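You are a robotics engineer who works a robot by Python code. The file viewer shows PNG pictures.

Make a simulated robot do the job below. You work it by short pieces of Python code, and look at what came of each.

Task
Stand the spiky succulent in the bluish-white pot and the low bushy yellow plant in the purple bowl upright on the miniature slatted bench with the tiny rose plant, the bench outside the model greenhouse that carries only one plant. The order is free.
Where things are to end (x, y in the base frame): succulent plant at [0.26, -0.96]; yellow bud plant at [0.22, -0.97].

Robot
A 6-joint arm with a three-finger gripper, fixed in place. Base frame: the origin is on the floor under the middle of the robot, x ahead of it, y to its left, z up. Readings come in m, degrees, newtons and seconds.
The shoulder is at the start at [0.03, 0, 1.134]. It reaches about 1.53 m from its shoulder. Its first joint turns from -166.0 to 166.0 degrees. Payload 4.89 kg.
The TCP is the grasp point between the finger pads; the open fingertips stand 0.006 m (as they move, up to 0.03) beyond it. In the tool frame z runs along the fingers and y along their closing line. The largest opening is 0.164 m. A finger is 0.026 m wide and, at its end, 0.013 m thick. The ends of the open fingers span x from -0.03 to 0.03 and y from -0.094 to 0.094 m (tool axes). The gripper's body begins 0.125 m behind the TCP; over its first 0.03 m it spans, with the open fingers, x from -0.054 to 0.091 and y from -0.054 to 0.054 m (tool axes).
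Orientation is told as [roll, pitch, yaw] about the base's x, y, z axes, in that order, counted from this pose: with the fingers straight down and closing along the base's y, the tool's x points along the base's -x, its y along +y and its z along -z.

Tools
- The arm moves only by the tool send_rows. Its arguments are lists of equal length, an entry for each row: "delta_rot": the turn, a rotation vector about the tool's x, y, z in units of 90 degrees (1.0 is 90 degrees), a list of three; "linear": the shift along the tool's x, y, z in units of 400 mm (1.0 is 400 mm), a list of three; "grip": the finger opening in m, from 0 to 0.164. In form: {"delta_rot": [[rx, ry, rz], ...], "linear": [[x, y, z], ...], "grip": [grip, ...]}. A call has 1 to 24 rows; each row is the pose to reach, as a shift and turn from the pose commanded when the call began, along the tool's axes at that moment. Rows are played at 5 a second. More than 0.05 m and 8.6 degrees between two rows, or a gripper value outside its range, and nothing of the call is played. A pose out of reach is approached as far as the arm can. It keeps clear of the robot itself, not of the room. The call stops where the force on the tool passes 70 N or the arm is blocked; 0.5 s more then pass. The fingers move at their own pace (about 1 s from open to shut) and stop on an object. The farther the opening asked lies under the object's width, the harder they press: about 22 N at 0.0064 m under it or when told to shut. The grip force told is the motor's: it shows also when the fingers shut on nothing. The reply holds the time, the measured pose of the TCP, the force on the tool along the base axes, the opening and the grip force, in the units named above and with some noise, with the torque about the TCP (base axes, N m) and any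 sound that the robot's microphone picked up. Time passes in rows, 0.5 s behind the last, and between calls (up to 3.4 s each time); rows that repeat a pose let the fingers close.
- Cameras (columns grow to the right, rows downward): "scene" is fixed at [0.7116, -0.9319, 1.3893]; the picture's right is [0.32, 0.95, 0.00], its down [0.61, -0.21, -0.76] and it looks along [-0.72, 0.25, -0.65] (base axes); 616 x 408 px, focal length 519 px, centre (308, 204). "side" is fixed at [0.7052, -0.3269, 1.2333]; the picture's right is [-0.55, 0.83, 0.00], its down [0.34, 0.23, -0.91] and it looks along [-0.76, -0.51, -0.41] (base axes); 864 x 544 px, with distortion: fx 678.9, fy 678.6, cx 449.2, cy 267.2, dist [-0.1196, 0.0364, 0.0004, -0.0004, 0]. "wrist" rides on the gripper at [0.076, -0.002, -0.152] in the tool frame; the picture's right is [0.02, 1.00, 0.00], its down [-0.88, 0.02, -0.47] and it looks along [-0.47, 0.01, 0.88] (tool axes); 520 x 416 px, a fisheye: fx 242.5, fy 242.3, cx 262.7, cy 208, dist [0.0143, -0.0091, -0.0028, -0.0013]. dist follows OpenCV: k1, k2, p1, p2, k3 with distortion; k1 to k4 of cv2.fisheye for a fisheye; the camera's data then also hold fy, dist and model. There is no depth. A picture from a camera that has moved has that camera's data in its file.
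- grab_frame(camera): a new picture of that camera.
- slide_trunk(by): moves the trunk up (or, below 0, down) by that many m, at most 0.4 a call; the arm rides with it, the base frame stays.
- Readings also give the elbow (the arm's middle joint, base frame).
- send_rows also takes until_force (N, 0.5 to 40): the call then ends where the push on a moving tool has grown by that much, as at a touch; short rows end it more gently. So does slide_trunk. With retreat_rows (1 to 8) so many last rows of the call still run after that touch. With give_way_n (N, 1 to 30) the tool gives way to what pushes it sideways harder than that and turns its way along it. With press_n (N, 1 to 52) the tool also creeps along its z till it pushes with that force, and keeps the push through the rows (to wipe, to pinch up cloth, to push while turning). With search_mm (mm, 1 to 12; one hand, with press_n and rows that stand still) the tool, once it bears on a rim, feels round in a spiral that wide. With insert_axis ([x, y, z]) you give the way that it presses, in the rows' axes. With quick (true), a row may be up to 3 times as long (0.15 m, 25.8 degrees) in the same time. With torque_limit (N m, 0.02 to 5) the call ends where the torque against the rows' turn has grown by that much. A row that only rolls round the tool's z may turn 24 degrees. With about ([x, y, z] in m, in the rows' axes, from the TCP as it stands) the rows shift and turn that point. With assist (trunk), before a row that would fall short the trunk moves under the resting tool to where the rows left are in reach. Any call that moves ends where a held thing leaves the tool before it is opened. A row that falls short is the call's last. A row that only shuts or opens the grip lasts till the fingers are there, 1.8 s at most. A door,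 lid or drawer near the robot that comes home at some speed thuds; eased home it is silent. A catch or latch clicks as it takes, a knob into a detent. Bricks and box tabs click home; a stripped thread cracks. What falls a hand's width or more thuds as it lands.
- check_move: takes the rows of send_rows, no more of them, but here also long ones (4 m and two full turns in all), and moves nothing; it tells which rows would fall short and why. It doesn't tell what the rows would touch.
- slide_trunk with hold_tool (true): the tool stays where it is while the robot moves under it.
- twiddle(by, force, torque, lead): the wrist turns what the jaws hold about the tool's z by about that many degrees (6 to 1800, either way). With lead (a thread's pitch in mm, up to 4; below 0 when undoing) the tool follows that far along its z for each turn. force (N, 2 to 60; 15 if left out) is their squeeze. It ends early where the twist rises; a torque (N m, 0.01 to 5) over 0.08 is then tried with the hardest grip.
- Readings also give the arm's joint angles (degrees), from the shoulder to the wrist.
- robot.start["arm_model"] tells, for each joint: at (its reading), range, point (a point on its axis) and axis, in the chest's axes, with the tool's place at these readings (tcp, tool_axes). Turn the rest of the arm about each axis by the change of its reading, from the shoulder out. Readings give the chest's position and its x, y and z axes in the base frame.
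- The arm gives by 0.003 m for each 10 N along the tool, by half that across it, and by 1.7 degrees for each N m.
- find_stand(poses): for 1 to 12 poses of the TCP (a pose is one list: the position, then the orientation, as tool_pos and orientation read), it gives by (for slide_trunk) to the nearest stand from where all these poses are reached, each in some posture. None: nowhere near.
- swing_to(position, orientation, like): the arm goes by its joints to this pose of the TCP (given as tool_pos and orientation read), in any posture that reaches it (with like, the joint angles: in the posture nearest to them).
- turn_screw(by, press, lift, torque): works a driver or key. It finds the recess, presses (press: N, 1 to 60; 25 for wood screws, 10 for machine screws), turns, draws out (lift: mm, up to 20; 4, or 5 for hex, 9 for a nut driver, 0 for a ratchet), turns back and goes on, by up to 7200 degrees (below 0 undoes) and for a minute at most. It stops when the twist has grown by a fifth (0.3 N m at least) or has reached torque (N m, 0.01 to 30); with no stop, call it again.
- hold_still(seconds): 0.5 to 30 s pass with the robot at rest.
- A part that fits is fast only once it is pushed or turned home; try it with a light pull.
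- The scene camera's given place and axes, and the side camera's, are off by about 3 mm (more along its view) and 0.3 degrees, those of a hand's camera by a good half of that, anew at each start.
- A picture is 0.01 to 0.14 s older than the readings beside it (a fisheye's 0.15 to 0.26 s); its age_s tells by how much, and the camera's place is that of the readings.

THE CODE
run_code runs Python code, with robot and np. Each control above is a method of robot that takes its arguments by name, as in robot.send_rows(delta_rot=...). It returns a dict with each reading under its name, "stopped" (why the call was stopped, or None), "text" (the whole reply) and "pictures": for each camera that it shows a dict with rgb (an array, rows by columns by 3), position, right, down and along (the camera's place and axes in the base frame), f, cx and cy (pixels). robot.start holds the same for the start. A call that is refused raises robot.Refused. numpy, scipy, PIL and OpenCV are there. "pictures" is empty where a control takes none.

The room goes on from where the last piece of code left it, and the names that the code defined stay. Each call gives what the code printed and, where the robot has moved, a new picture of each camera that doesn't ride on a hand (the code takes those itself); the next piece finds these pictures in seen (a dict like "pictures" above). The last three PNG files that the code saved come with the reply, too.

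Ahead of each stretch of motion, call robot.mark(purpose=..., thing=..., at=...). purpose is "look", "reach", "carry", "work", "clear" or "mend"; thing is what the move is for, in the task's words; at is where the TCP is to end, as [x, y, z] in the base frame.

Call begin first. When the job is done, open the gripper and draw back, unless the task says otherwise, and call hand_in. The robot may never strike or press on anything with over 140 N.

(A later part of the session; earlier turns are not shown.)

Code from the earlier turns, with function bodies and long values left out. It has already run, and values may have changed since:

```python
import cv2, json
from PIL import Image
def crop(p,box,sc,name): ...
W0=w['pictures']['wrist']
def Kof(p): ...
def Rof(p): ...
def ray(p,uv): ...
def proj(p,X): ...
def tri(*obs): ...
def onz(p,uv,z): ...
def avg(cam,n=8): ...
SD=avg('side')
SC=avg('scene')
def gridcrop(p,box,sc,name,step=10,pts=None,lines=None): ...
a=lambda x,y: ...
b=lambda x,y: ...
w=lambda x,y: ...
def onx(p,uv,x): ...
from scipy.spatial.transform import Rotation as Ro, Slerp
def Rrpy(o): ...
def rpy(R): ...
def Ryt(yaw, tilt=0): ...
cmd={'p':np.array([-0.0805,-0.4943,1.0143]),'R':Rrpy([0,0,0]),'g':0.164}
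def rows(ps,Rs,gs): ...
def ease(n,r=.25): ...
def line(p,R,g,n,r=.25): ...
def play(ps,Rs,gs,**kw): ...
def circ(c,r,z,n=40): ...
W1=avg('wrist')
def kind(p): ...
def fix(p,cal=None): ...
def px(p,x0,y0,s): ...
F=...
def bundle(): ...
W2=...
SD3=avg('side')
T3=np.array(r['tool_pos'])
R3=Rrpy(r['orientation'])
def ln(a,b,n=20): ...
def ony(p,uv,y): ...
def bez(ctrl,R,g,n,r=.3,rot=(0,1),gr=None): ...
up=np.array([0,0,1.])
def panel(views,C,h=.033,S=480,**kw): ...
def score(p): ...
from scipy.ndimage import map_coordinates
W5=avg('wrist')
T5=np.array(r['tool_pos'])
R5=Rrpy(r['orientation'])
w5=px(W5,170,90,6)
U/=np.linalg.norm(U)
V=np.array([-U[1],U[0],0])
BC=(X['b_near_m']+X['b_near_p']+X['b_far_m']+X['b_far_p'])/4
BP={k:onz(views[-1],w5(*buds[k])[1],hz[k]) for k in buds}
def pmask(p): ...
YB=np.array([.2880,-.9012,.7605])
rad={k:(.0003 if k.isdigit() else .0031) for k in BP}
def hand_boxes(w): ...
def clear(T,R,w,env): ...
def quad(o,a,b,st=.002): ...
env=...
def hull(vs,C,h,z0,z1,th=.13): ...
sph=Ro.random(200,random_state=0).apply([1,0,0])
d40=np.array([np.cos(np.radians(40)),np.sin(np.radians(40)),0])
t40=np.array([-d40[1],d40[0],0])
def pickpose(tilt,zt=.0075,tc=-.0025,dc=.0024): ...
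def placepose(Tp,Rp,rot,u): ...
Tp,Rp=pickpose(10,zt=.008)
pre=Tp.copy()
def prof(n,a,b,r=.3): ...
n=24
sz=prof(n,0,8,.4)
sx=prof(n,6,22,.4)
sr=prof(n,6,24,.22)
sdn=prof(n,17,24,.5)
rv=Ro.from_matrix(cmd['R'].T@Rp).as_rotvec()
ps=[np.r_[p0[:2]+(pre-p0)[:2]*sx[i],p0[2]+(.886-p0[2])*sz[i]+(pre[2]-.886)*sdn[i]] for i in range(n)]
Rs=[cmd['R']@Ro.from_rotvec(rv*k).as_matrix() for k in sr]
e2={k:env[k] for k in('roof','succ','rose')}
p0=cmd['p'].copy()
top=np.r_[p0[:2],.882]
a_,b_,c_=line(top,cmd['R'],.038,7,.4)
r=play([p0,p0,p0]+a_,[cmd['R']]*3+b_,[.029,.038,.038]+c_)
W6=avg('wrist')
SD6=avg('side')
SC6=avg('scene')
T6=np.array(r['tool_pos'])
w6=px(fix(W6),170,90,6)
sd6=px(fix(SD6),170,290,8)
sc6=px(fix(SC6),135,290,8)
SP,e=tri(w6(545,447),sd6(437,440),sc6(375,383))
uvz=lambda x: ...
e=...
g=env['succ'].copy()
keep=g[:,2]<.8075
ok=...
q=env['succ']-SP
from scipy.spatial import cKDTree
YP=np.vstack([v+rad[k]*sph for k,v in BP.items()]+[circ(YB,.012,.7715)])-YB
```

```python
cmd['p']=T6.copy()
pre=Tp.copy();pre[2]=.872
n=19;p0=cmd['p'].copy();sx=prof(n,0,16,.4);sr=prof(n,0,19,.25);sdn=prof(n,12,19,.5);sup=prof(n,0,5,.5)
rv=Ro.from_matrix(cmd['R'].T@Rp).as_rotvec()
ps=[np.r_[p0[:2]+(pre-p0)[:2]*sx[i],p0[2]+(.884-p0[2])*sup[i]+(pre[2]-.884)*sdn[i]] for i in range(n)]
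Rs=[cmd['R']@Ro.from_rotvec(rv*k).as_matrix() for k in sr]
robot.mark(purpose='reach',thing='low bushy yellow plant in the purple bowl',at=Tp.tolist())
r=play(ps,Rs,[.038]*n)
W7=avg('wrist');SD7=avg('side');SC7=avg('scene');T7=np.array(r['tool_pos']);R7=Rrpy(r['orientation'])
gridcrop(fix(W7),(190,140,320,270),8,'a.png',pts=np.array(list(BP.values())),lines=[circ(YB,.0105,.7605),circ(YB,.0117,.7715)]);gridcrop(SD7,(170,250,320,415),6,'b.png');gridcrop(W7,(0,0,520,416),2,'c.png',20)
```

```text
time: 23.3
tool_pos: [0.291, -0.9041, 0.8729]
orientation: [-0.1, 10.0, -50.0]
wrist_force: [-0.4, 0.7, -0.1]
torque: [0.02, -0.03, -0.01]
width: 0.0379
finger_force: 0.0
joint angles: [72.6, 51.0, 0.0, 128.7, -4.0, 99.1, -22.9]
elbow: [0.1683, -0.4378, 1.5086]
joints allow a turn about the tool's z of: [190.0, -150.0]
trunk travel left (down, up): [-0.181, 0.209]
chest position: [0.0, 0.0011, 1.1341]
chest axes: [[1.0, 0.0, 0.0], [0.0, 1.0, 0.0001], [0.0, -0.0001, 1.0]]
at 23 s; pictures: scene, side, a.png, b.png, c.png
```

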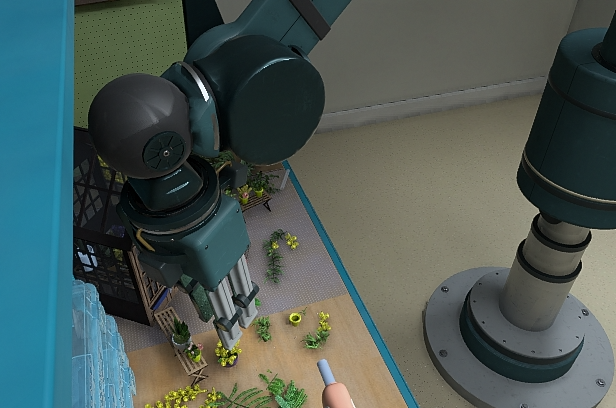

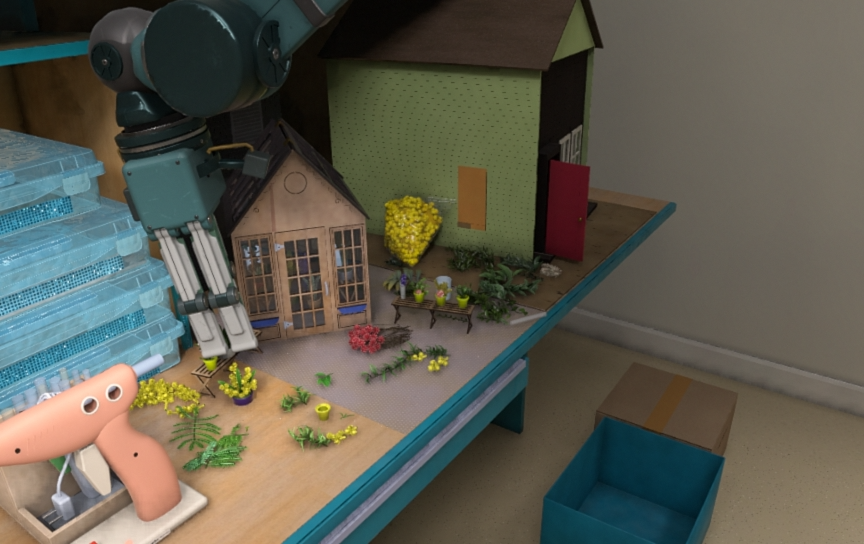

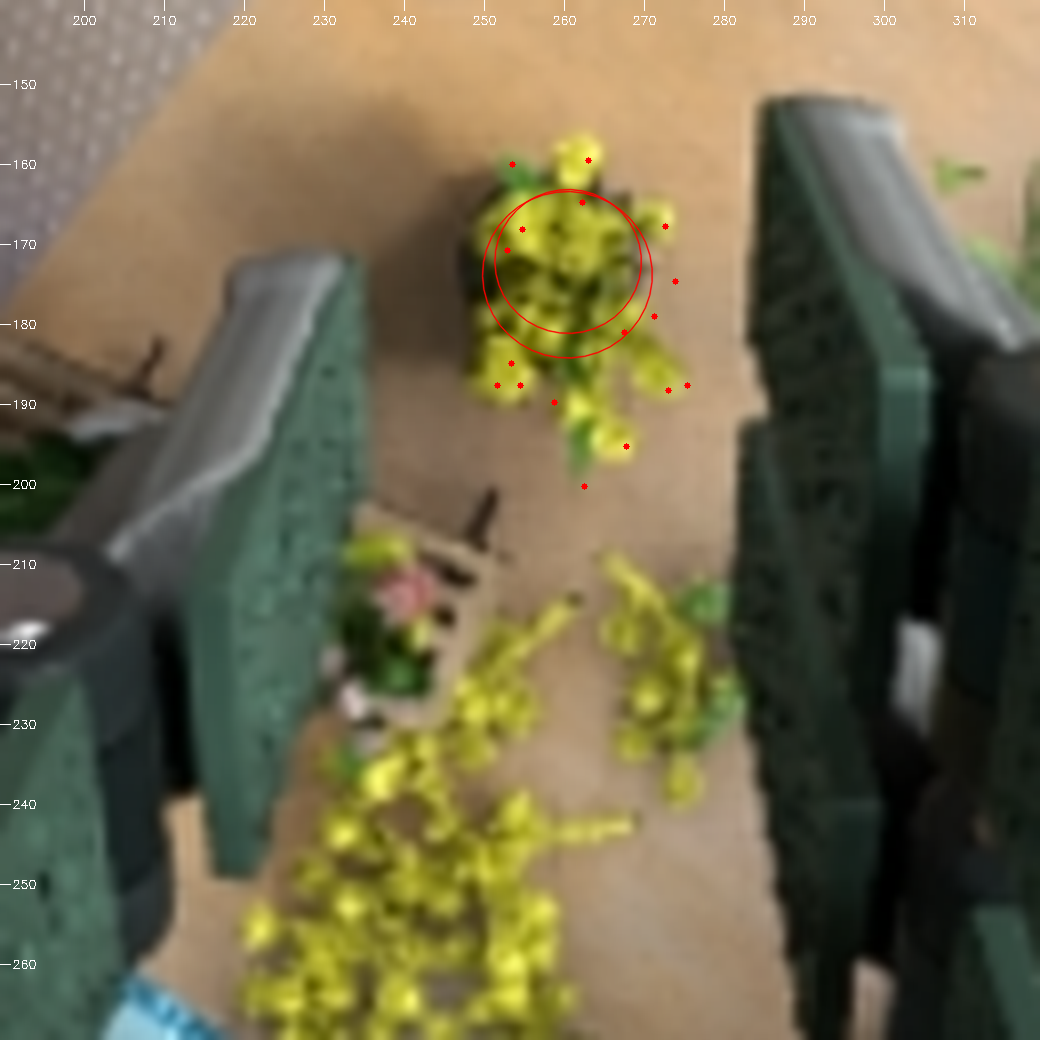

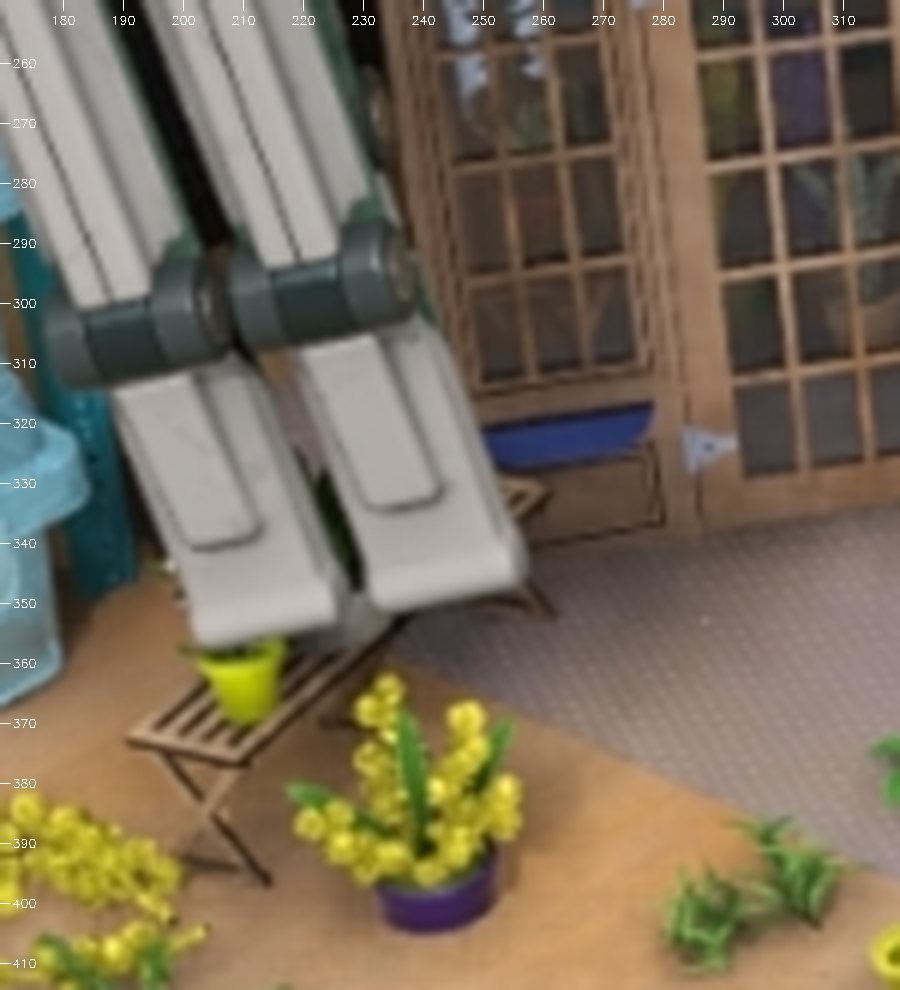

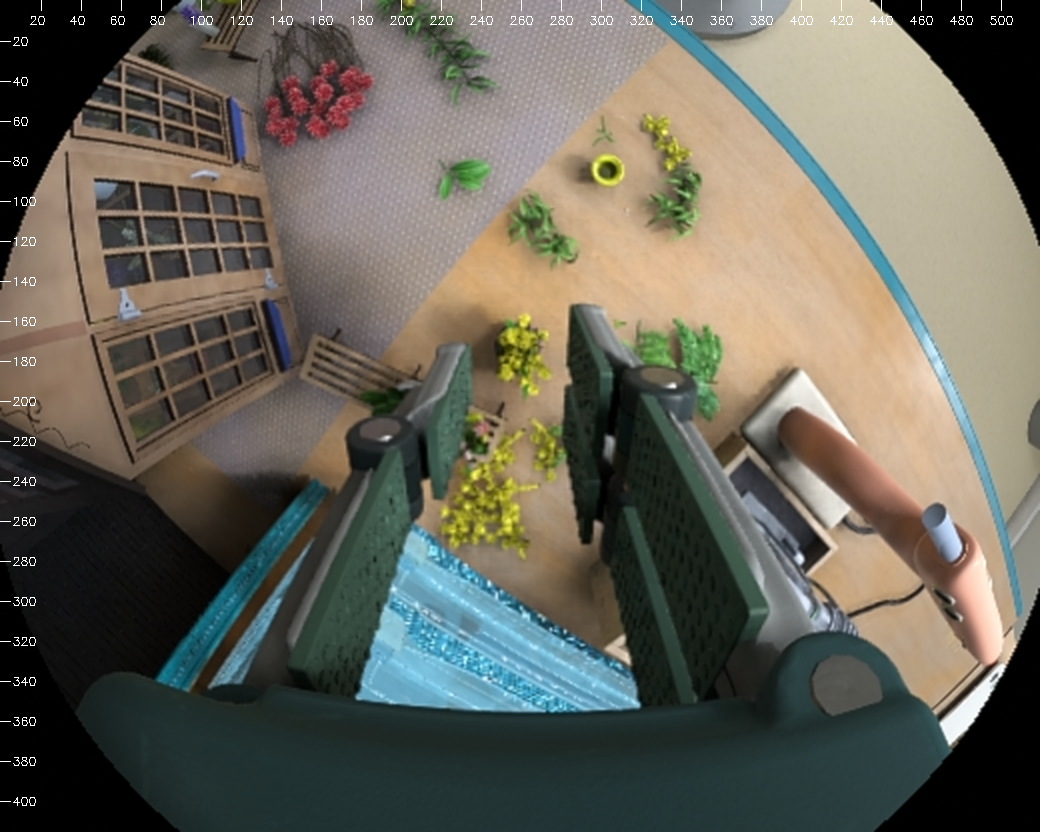

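```python
w7=px(W7,190,140,8);w7f=px(W7,0,0,2);w6r=px(W6,170,90,6)
F['b_near_p']+= [w7(503,560),w6r(474,141)];F['rose']+=[w7(408,592),w6r(467,252)];F['ypot'].append(w7f(607.5,169.5));F['b_far_p']+=[w7f(313.5,335),w6r(472,763)];F['b_far_m']+=[w7f(299,377),w6r(618,766)];F['b_near_m'].append(w6r(642,145))
CAL,X=bundle()
U=(X['b_near_m']+X['b_near_p']-X['b_far_m']-X['b_far_p']);U[2]=0;U/=np.linalg.norm(U);V=np.array([-U[1],U[0],0]);BC=(X['b_near_m']+X['b_near_p']+X['b_far_m']+X['b_far_p'])/4
print(BC)
fx=lambda o:(fix(o[0]),o[1]);sd6r=px(SD6,170,290,8);sc6r=px(SC6,135,290,8)
ob={'A':[w5(232,138),w7(660,374),sd6r(455,803),sc6r(768,577)],'B':[w5(304,148),w7(613,443),sd6r(410,778),sc6r(708,592)],'C':[w5(111,205),w7(655,219),sd6r(615,800),sc6r(838,487)],
 'D':[w5(72,311),w7(577,155),sd6r(675,730),sc6r(815,403)],'1':[w5(340,180),w7(580,480),sd6r(383,733)],'G':[w5(295,296),sd6r(493,690),sc6r(660,487)],'E':[w5(118,362),sd6r(622,637),w7(518,222)],'N':[w5(295,200),w7(577,408),sd6r(455,765)],'3':[w5(75,394),w7(510,155),sd6r(683,640)],'F':[w5(210,333),w7(500,378),sd6r(518,595)]}
BP.pop('2');BP.pop('L');rad['N']=.0031
for k,o in ob.items():
    BP[k],e=tri(*map(fx,o));q=BP[k]-YB;print(k,'d %.1f t %.1f z %.1f'%(1e3*q@d40,1e3*q@t40,1e3*q[2]),np.array(e))
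for n_,uv in [('fern end',(680,595)),('sprig end',(607,558)),('sprig',(700,655)),('leaf',(937,175))]:
    q=onz(*fx(w7(*uv)),.764)-YB;print(n_,q@d40,q@t40)
# succulent leaves, without the ghost from the blue table edge
g=env['succ'];g0=((g-T5+.0007*up)@R5)@R3.T+T3;p=fix(SC);q=proj(p,g0);im=p['rgb'].astype(float)
ok=(map_coordinates(im[...,1]-im[...,2],[q[:,1],q[:,0]],order=1)>-3)|(g[:,2]<.822)
env['succ']=g[ok];q=env['succ']-SP
for z in np.arange(.82,.85,.005):
    m=(env['succ'][:,2]>z)&(env['succ'][:,2]<z+.005)
    if m.any():print(round(z,3),'u',(q[m]@U).min().round(4),(q[m]@U).max().round(4),'v',(q[m]@V).min().round(4),(q[m]@V).max().round(4))
env['yellow']=np.vstack([v+rad[k]*sph for k,v in BP.items()]+[circ(YB,.012,.7715)])
print('pick',clear(Tp,Rp,.038,env))
def wire(T,R,w):
    L=[]
    for n,c,hf,Rb in hand_boxes(w):
        for ax in range(3):
            for s1 in(-1,1):
                for s2 in(-1,1):
                    a=np.zeros(3);a[(ax+1)%3]=s1;a[(ax+2)%3]=s2;b=a.copy();a[ax]=-1;b[ax]=1
                    L.append(ln(T+R@(c+Rb@(a*hf)),T+R@(c+Rb@(b*hf)),4))
    return L
gridcrop(fix(SD7),(80,90,320,400),3,'a.png',20,lines=wire(T7,R7,.038));gridcrop(fix(SC7),(90,140,290,380),4,'b.png',20,lines=wire(T7,R7,.038))
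```

```text
rms 1.0264434854743603 tip z 0.027254343756046198
[[-0.0005  0.0006  0.0014 -0.     -0.0015 -0.0008]
 [ 0.0003 -0.0011  0.0011 -0.0001 -0.0003  0.0009]
 [ 0.0024 -0.0004  0.0002  0.0022 -0.0011  0.0019]]
b_near_m [ 0.3144 -0.958   0.7931]
b_near_p [ 0.307  -0.9318  0.7932]
b_far_p [ 0.1958 -0.9637  0.7928]
b_far_m [ 0.2025 -0.9899  0.7926]
b_mid [ 0.2554 -0.9603  0.7933]
rose [ 0.2943 -0.9359  0.8181]
succ [ 0.2419 -0.714   0.7728]
apex [ 0.1342 -0.9393  1.0264]
circle [ 0.1301 -0.9432  0.9833]
hu [ 0.1533 -0.9603  0.8993]
hl [ 0.1528 -0.961   0.784 ]
eave [ 0.2031 -0.9944  0.9228]
eavefar [ 0.0608 -0.8832  0.9256]
ypot [ 0.258  -0.7975  0.7749]
bud1 [ 0.3045 -0.946   0.8314]
foot [ 0.3034 -0.9346  0.7605]
[ 0.2549 -0.9609  0.7929]
A d 13.2 t -12.4 z 23.9 [0.6 1.1 1.3 1.1]
B d 7.5 t -20.7 z 25.2 [0.5 0.5 0.4 0.7]
C d 11.9 t 8.6 z 21.7 [0.7 0.5 1.2 0.9]
D d 1.5 t 17.4 z 27.3 [0.5 0.6 0.5 0.9]
1 d 2.5 t -24.3 z 30.7 [0.7 0.1 0.7]
G d -9.4 t -11.3 z 29.2 [0.2 0.2 0.1]
E d -5.8 t 10.4 z 39.7 [0.2 0.6 0.6]
N d 1.9 t -15.9 z 23.9 [0.1 0.4 0.4]
3 d -7.1 t 18.7 z 37.8 [0.4 0.5 0.3]
F d -7.0 t -5.4 z 47.5 [0.6 1.4 0.9]
fern end 0.017926264129301376 -0.049672453076291624
sprig end 0.0069440679033435215 -0.04411042167363045
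sprig 0.021301465767179187 -0.05918331317510839
leaf 0.05216763949611455 0.013991395828703674
0.82 u -0.0246 0.0205 v -0.0094 0.0108
0.825 u -0.0135 0.0152 v -0.0092 0.0082
0.83 u -0.0066 0.0167 v -0.0064 0.0084
0.835 u 0.0007 0.0156 v -0.0011 0.0073
0.84 u 0.007 0.009 v 0.004 0.0053
pick {'roof': (72.2, 'body'), 'wall': (79.9, 'body'), 'boxes': (22.3, 'body'), 'bench': (7.6, 'sgl_tip'), 'table': (2.4, 'dbl_tip'), 'succ': (-2.0, 'sgl_kn'), 'rose': (5.2, 'sgl_tip'), 'yellow': (4.1, 'sgl_tip')}
at 23 s; pictures: a.png, b.png
```

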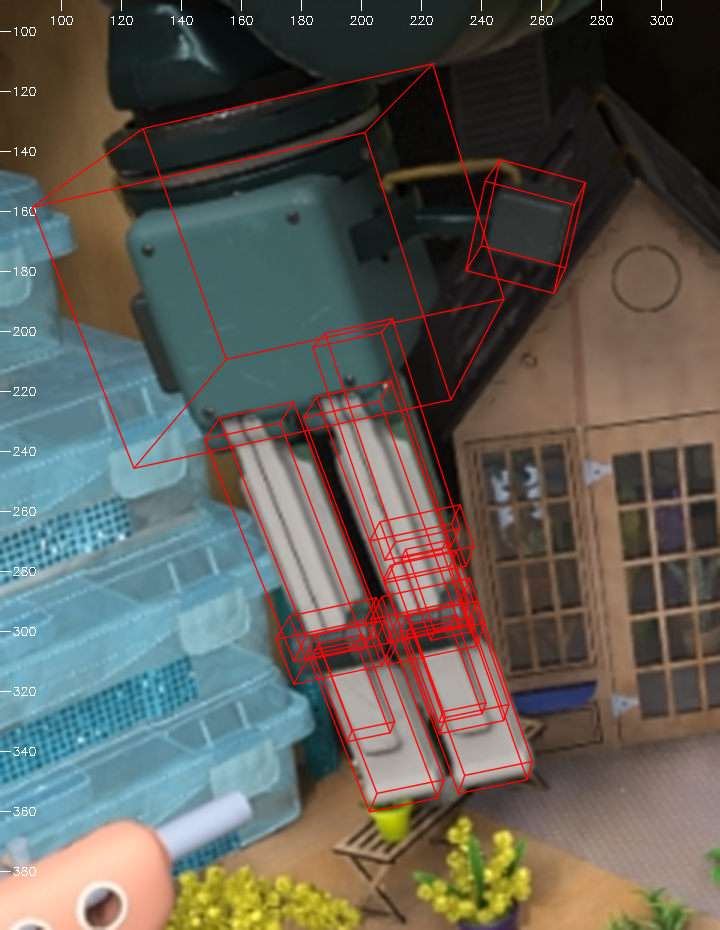

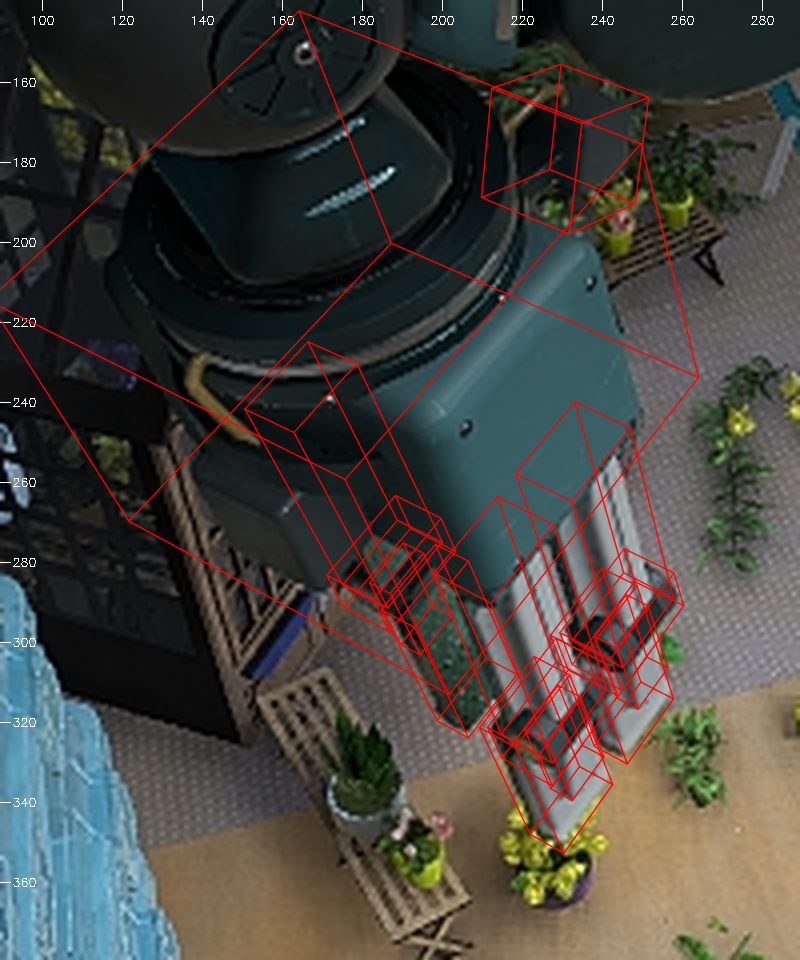

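```python
def knuckle_d(T,R,w,Pn):
    Q=(Pn-T)@R;c=[b for b in hand_boxes(w) if b[0]=='sgl_kn'][0][1];q=Q-c
    a=np.c_[np.abs(q[:,0])-.0155,np.hypot(q[:,1],q[:,2])-.009];return np.linalg.norm(np.maximum(a,0),axis=1)+np.minimum(a.max(1),0)
dk=knuckle_d(Tp,Rp,.038,env['succ']);N=env['succ'][dk<.003];print(dk.min(),len(N),uvz(N.min(0)),uvz(N.mean(0)))
N=N[::max(1,len(N)//15)];N0=((N-T5+.0007*up)@R5)@R3.T+T3
A_=panel([fix(p) for p in(SD,SC,W2,W0,W1,SD3)],X['succ']+.01*up,h=.035,pts=N0);B_=panel([fix(p) for p in(SD6,SC6,W6,W5,W7,SC7)],SP+.01*up,h=.035,pts=N)
Image.fromarray(A_).save('a.png');Image.fromarray(B_).save('b.png')
```

```text
-0.000925436897319996 129 [0.0055 0.0049 0.8297] [0.0106 0.006  0.8343]
(np.int64(357), np.int64(388)) 7.5
(np.int64(321), np.int64(268)) 10.434782608695652
(np.int64(211), np.int64(147)) 5.0
(np.int64(150), np.int64(263)) 16.0
(np.int64(222), np.int64(131)) 6.666666666666667
(np.int64(357), np.int64(388)) 7.5
(np.int64(194), np.int64(311)) 8.571428571428571
(np.int64(156), np.int64(307)) 9.6
(np.int64(222), np.int64(130)) 6.486486486486487
(np.int64(210), np.int64(145)) 4.8979591836734695
(np.int64(167), np.int64(172)) 6.666666666666667
(np.int64(156), np.int64(307)) 9.6
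at 23 s; pictures: a.png, b.png
```

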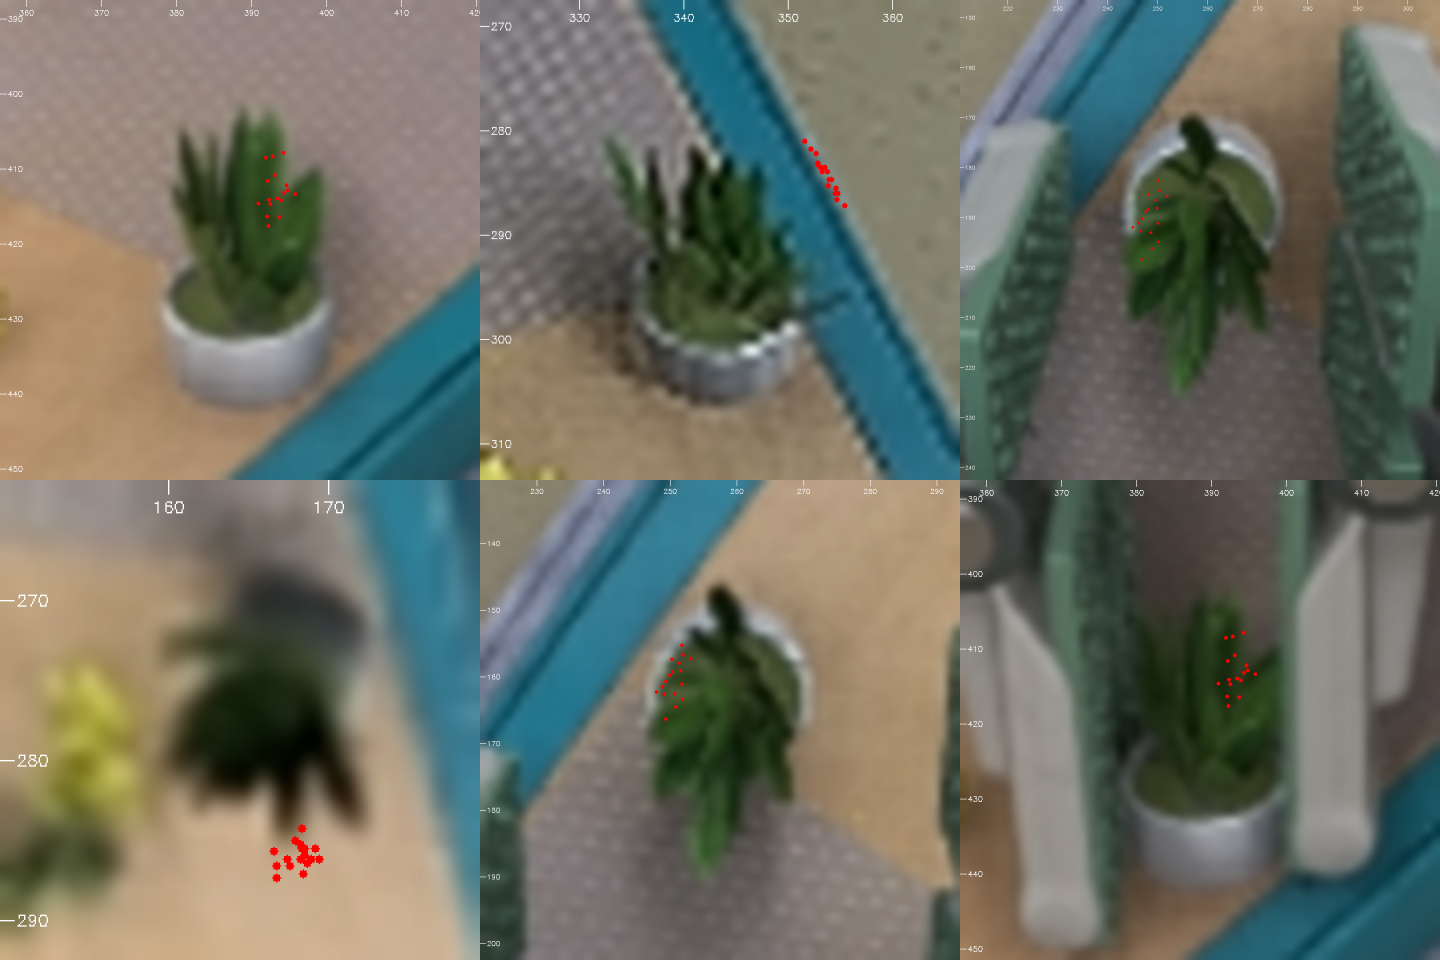

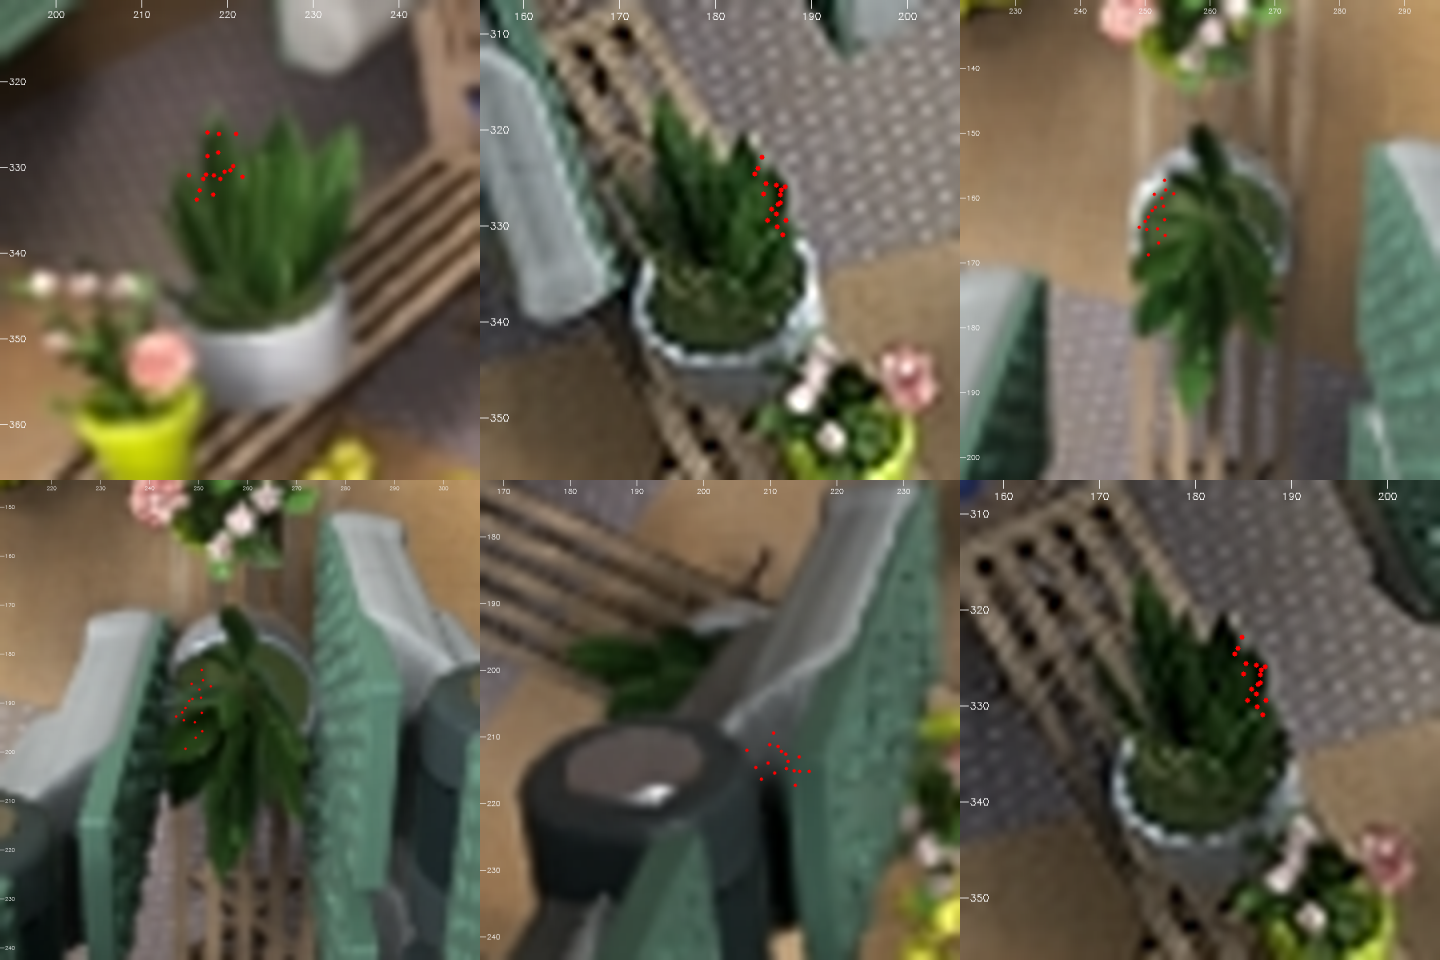

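```python
g=env['succ'];g0=((g-T5+.0007*up)@R5)@R3.T+T3;q=proj(fix(SC),g0)
poly=np.array([(331,279),(342,280),(348.5,282),(351,288),(353,293),(357,294),(357,298),(353,309),(332,309)],np.float32)
env['succ']=g[np.array([cv2.pointPolygonTest(poly,(float(a),float(b)),False)>=0 for a,b in q])]
Tp,Rp=pickpose(10,zt=.0085,tc=-.002,dc=.002);print(Tp,clear(Tp,Rp,.038,env),knuckle_d(Tp,Rp,.038,env['succ']).min())
cmd['p']=T7.copy()
n=14;sz=ease(n,.25);sx=prof(n,0,4,.5)
ps=[np.r_[T7[:2]+(Tp-T7)[:2]*sx[i],T7[2]+(Tp-T7)[2]*sz[i]] for i in range(n)]
r=play(ps,[Rp]*n,[.038]*n,until_force=3)
W8=avg('wrist');SD8=avg('side');SC8=avg('scene');T8=np.array(r['tool_pos']);R8=Rrpy(r['orientation'])
gridcrop(fix(W8),(190,140,320,270),8,'a.png',pts=np.array(list(BP.values())));gridcrop(SD8,(170,290,310,430),7,'b.png');gridcrop(SC8,(150,280,280,400),8,'c.png')
```

```text
[ 0.2916 -0.9024  0.7976] {'roof': (71.8, 'body'), 'wall': (79.5, 'body'), 'boxes': (22.4, 'body'), 'bench': (7.9, 'sgl_tip'), 'table': (2.9, 'dbl_tip'), 'succ': (6.0, 'sgl_kn'), 'rose': (5.7, 'sgl_tip'), 'yellow': (4.5, 'sgl_tip')} 0.007551115863660186
time: 27.0
tool_pos: [0.2913, -0.9011, 0.7955]
orientation: [-0.1, 9.9, -50.0]
wrist_force: [-0.6, 0.2, 2.5]
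torque: [0.05, -0.04, -0.01]
width: 0.0379
finger_force: 0.2
joint angles: [72.6, 55.8, 0.0, 133.7, -3.9, 99.1, -22.8]
elbow: [0.1762, -0.4677, 1.4668]
joints allow a turn about the tool's z of: [190.0, -150.0]
trunk travel left (down, up): [-0.181, 0.209]
chest position: [0.0, 0.0013, 1.1341]
chest axes: [[1.0, 0.0, 0.0], [0.0, 1.0, -0.0001], [0.0, 0.0001, 1.0]]
at 27 s; pictures: scene, side, a.png, b.png, c.png
```

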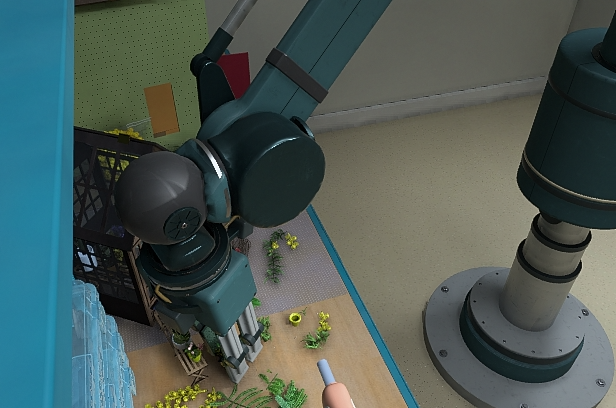

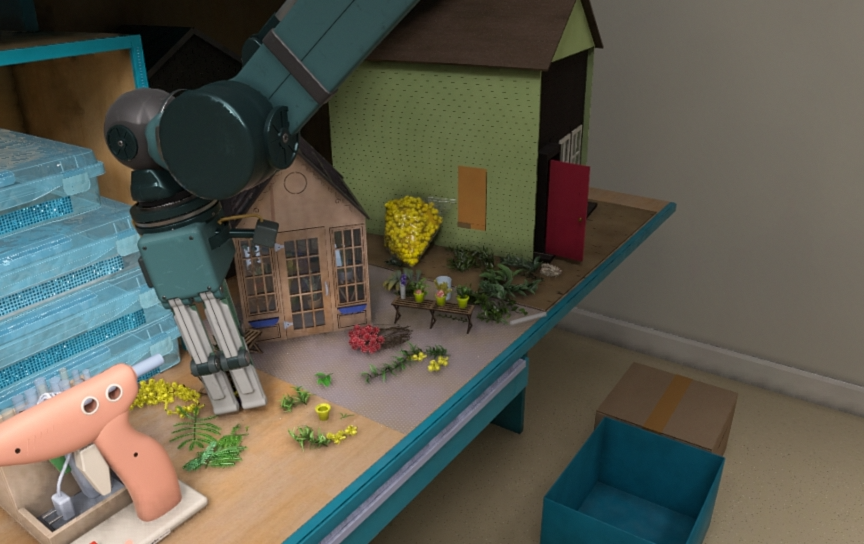

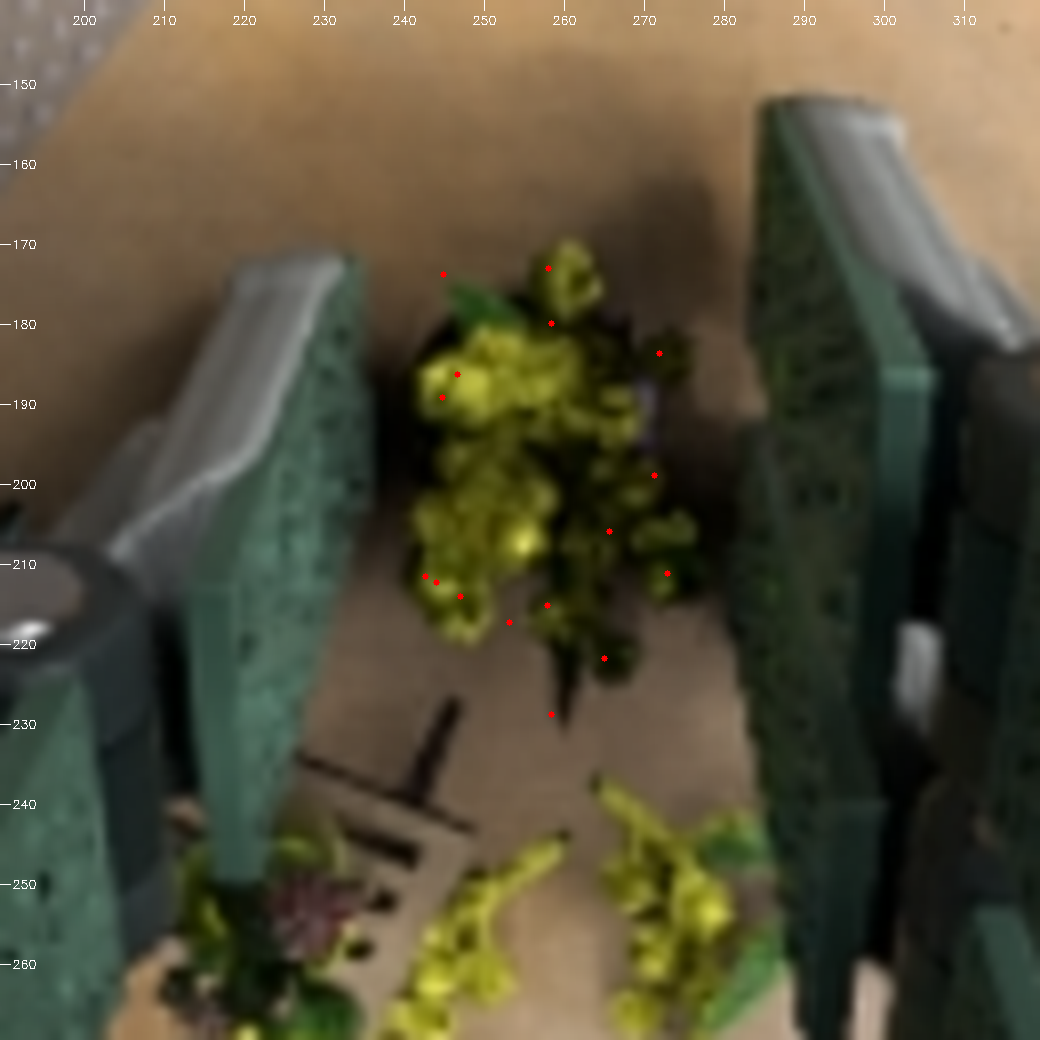

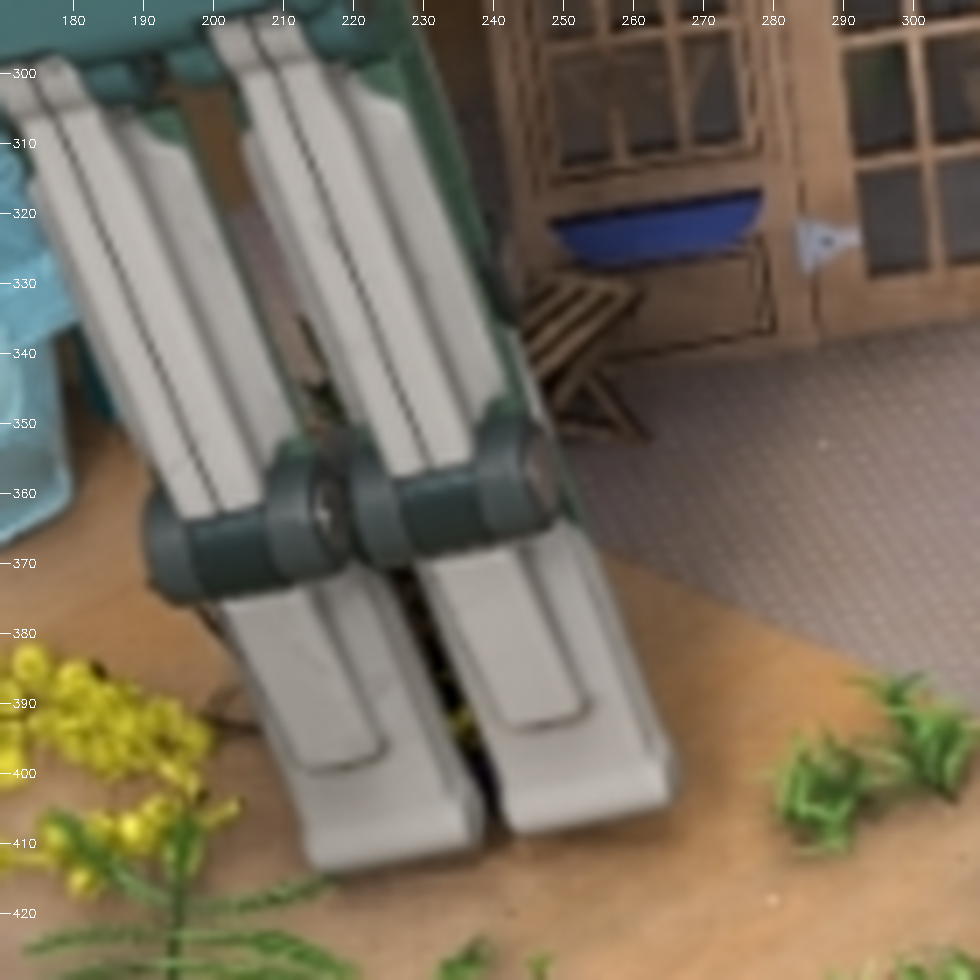

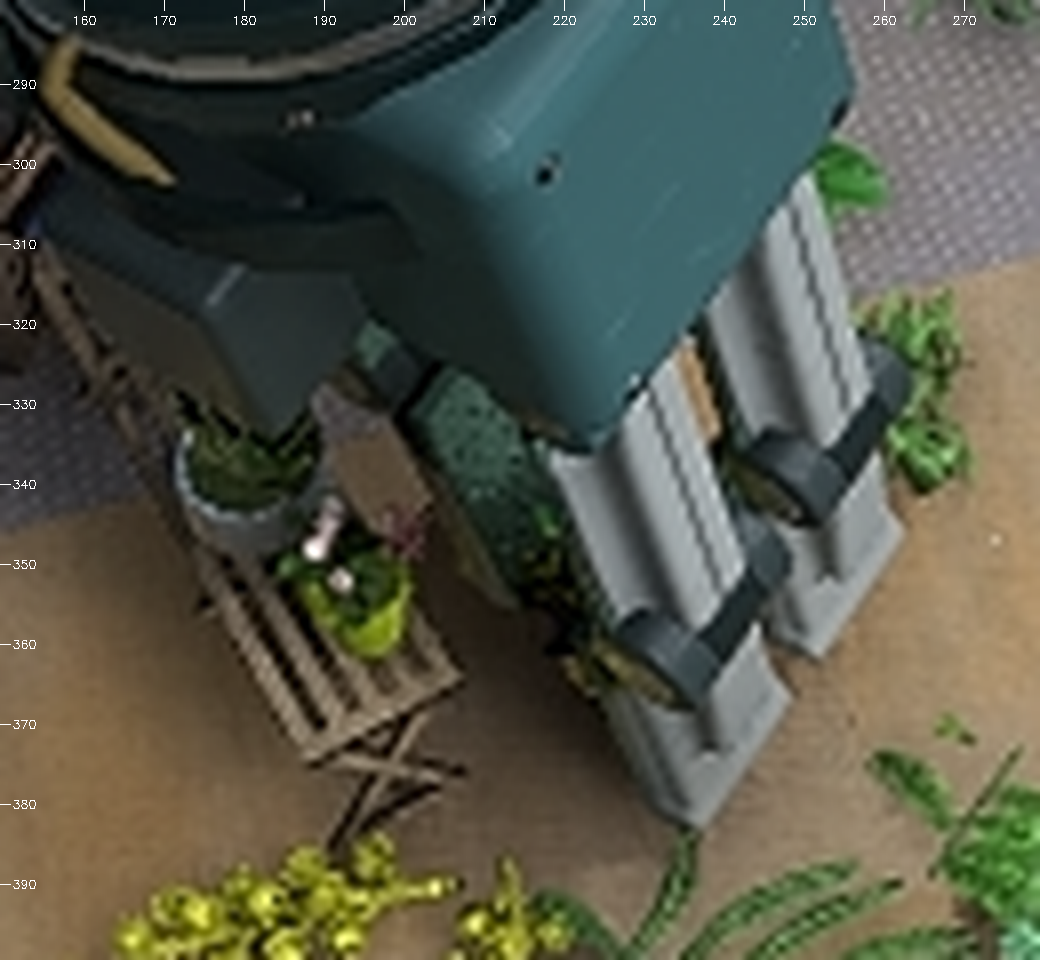

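```python
p1=cmd['p']+.0012*up
r=play([p1]*6,[cmd['R']]*6,[.038,.031,.025,.025,.025,.025])
W9=avg('wrist');SD9=avg('side');SC9=avg('scene');T9=np.array(r['tool_pos']);R9=Rrpy(r['orientation'])
def br(p,g=.6):
    q=dict(p);q['rgb']=(255*(p['rgb']/255.)**g).astype(np.uint8);return q
Image.fromarray(np.hstack([gridcrop(br(W8),(215,150,305,260),8,None),gridcrop(br(W9),(215,150,305,260),8,None)])).save('a.png');gridcrop(br(SC9),(150,280,280,400),8,'c.png')
```

```text
time: 28.6
tool_pos: [0.2912, -0.9013, 0.796]
orientation: [-0.1, 9.9, -49.8]
wrist_force: [0.1, -0.3, -0.6]
mean force: [-0.16, -0.12, -0.03]
torque: [-0.01, -0.01, 0.01]
width: 0.0278
finger_force: 5.9
joint angles: [72.6, 55.7, 0.0, 133.7, -3.9, 99.1, -23.1]
elbow: [0.1788, -0.4673, 1.4645]
joints allow a turn about the tool's z of: [190.0, -150.0]
trunk travel left (down, up): [-0.181, 0.209]
chest position: [0.0, 0.0012, 1.1341]
chest axes: [[1.0, 0.0, 0.0], [0.0, 1.0, 0.0], [0.0, 0.0, 1.0]]
at 29 s; pictures: scene, side, a.png, c.png
```

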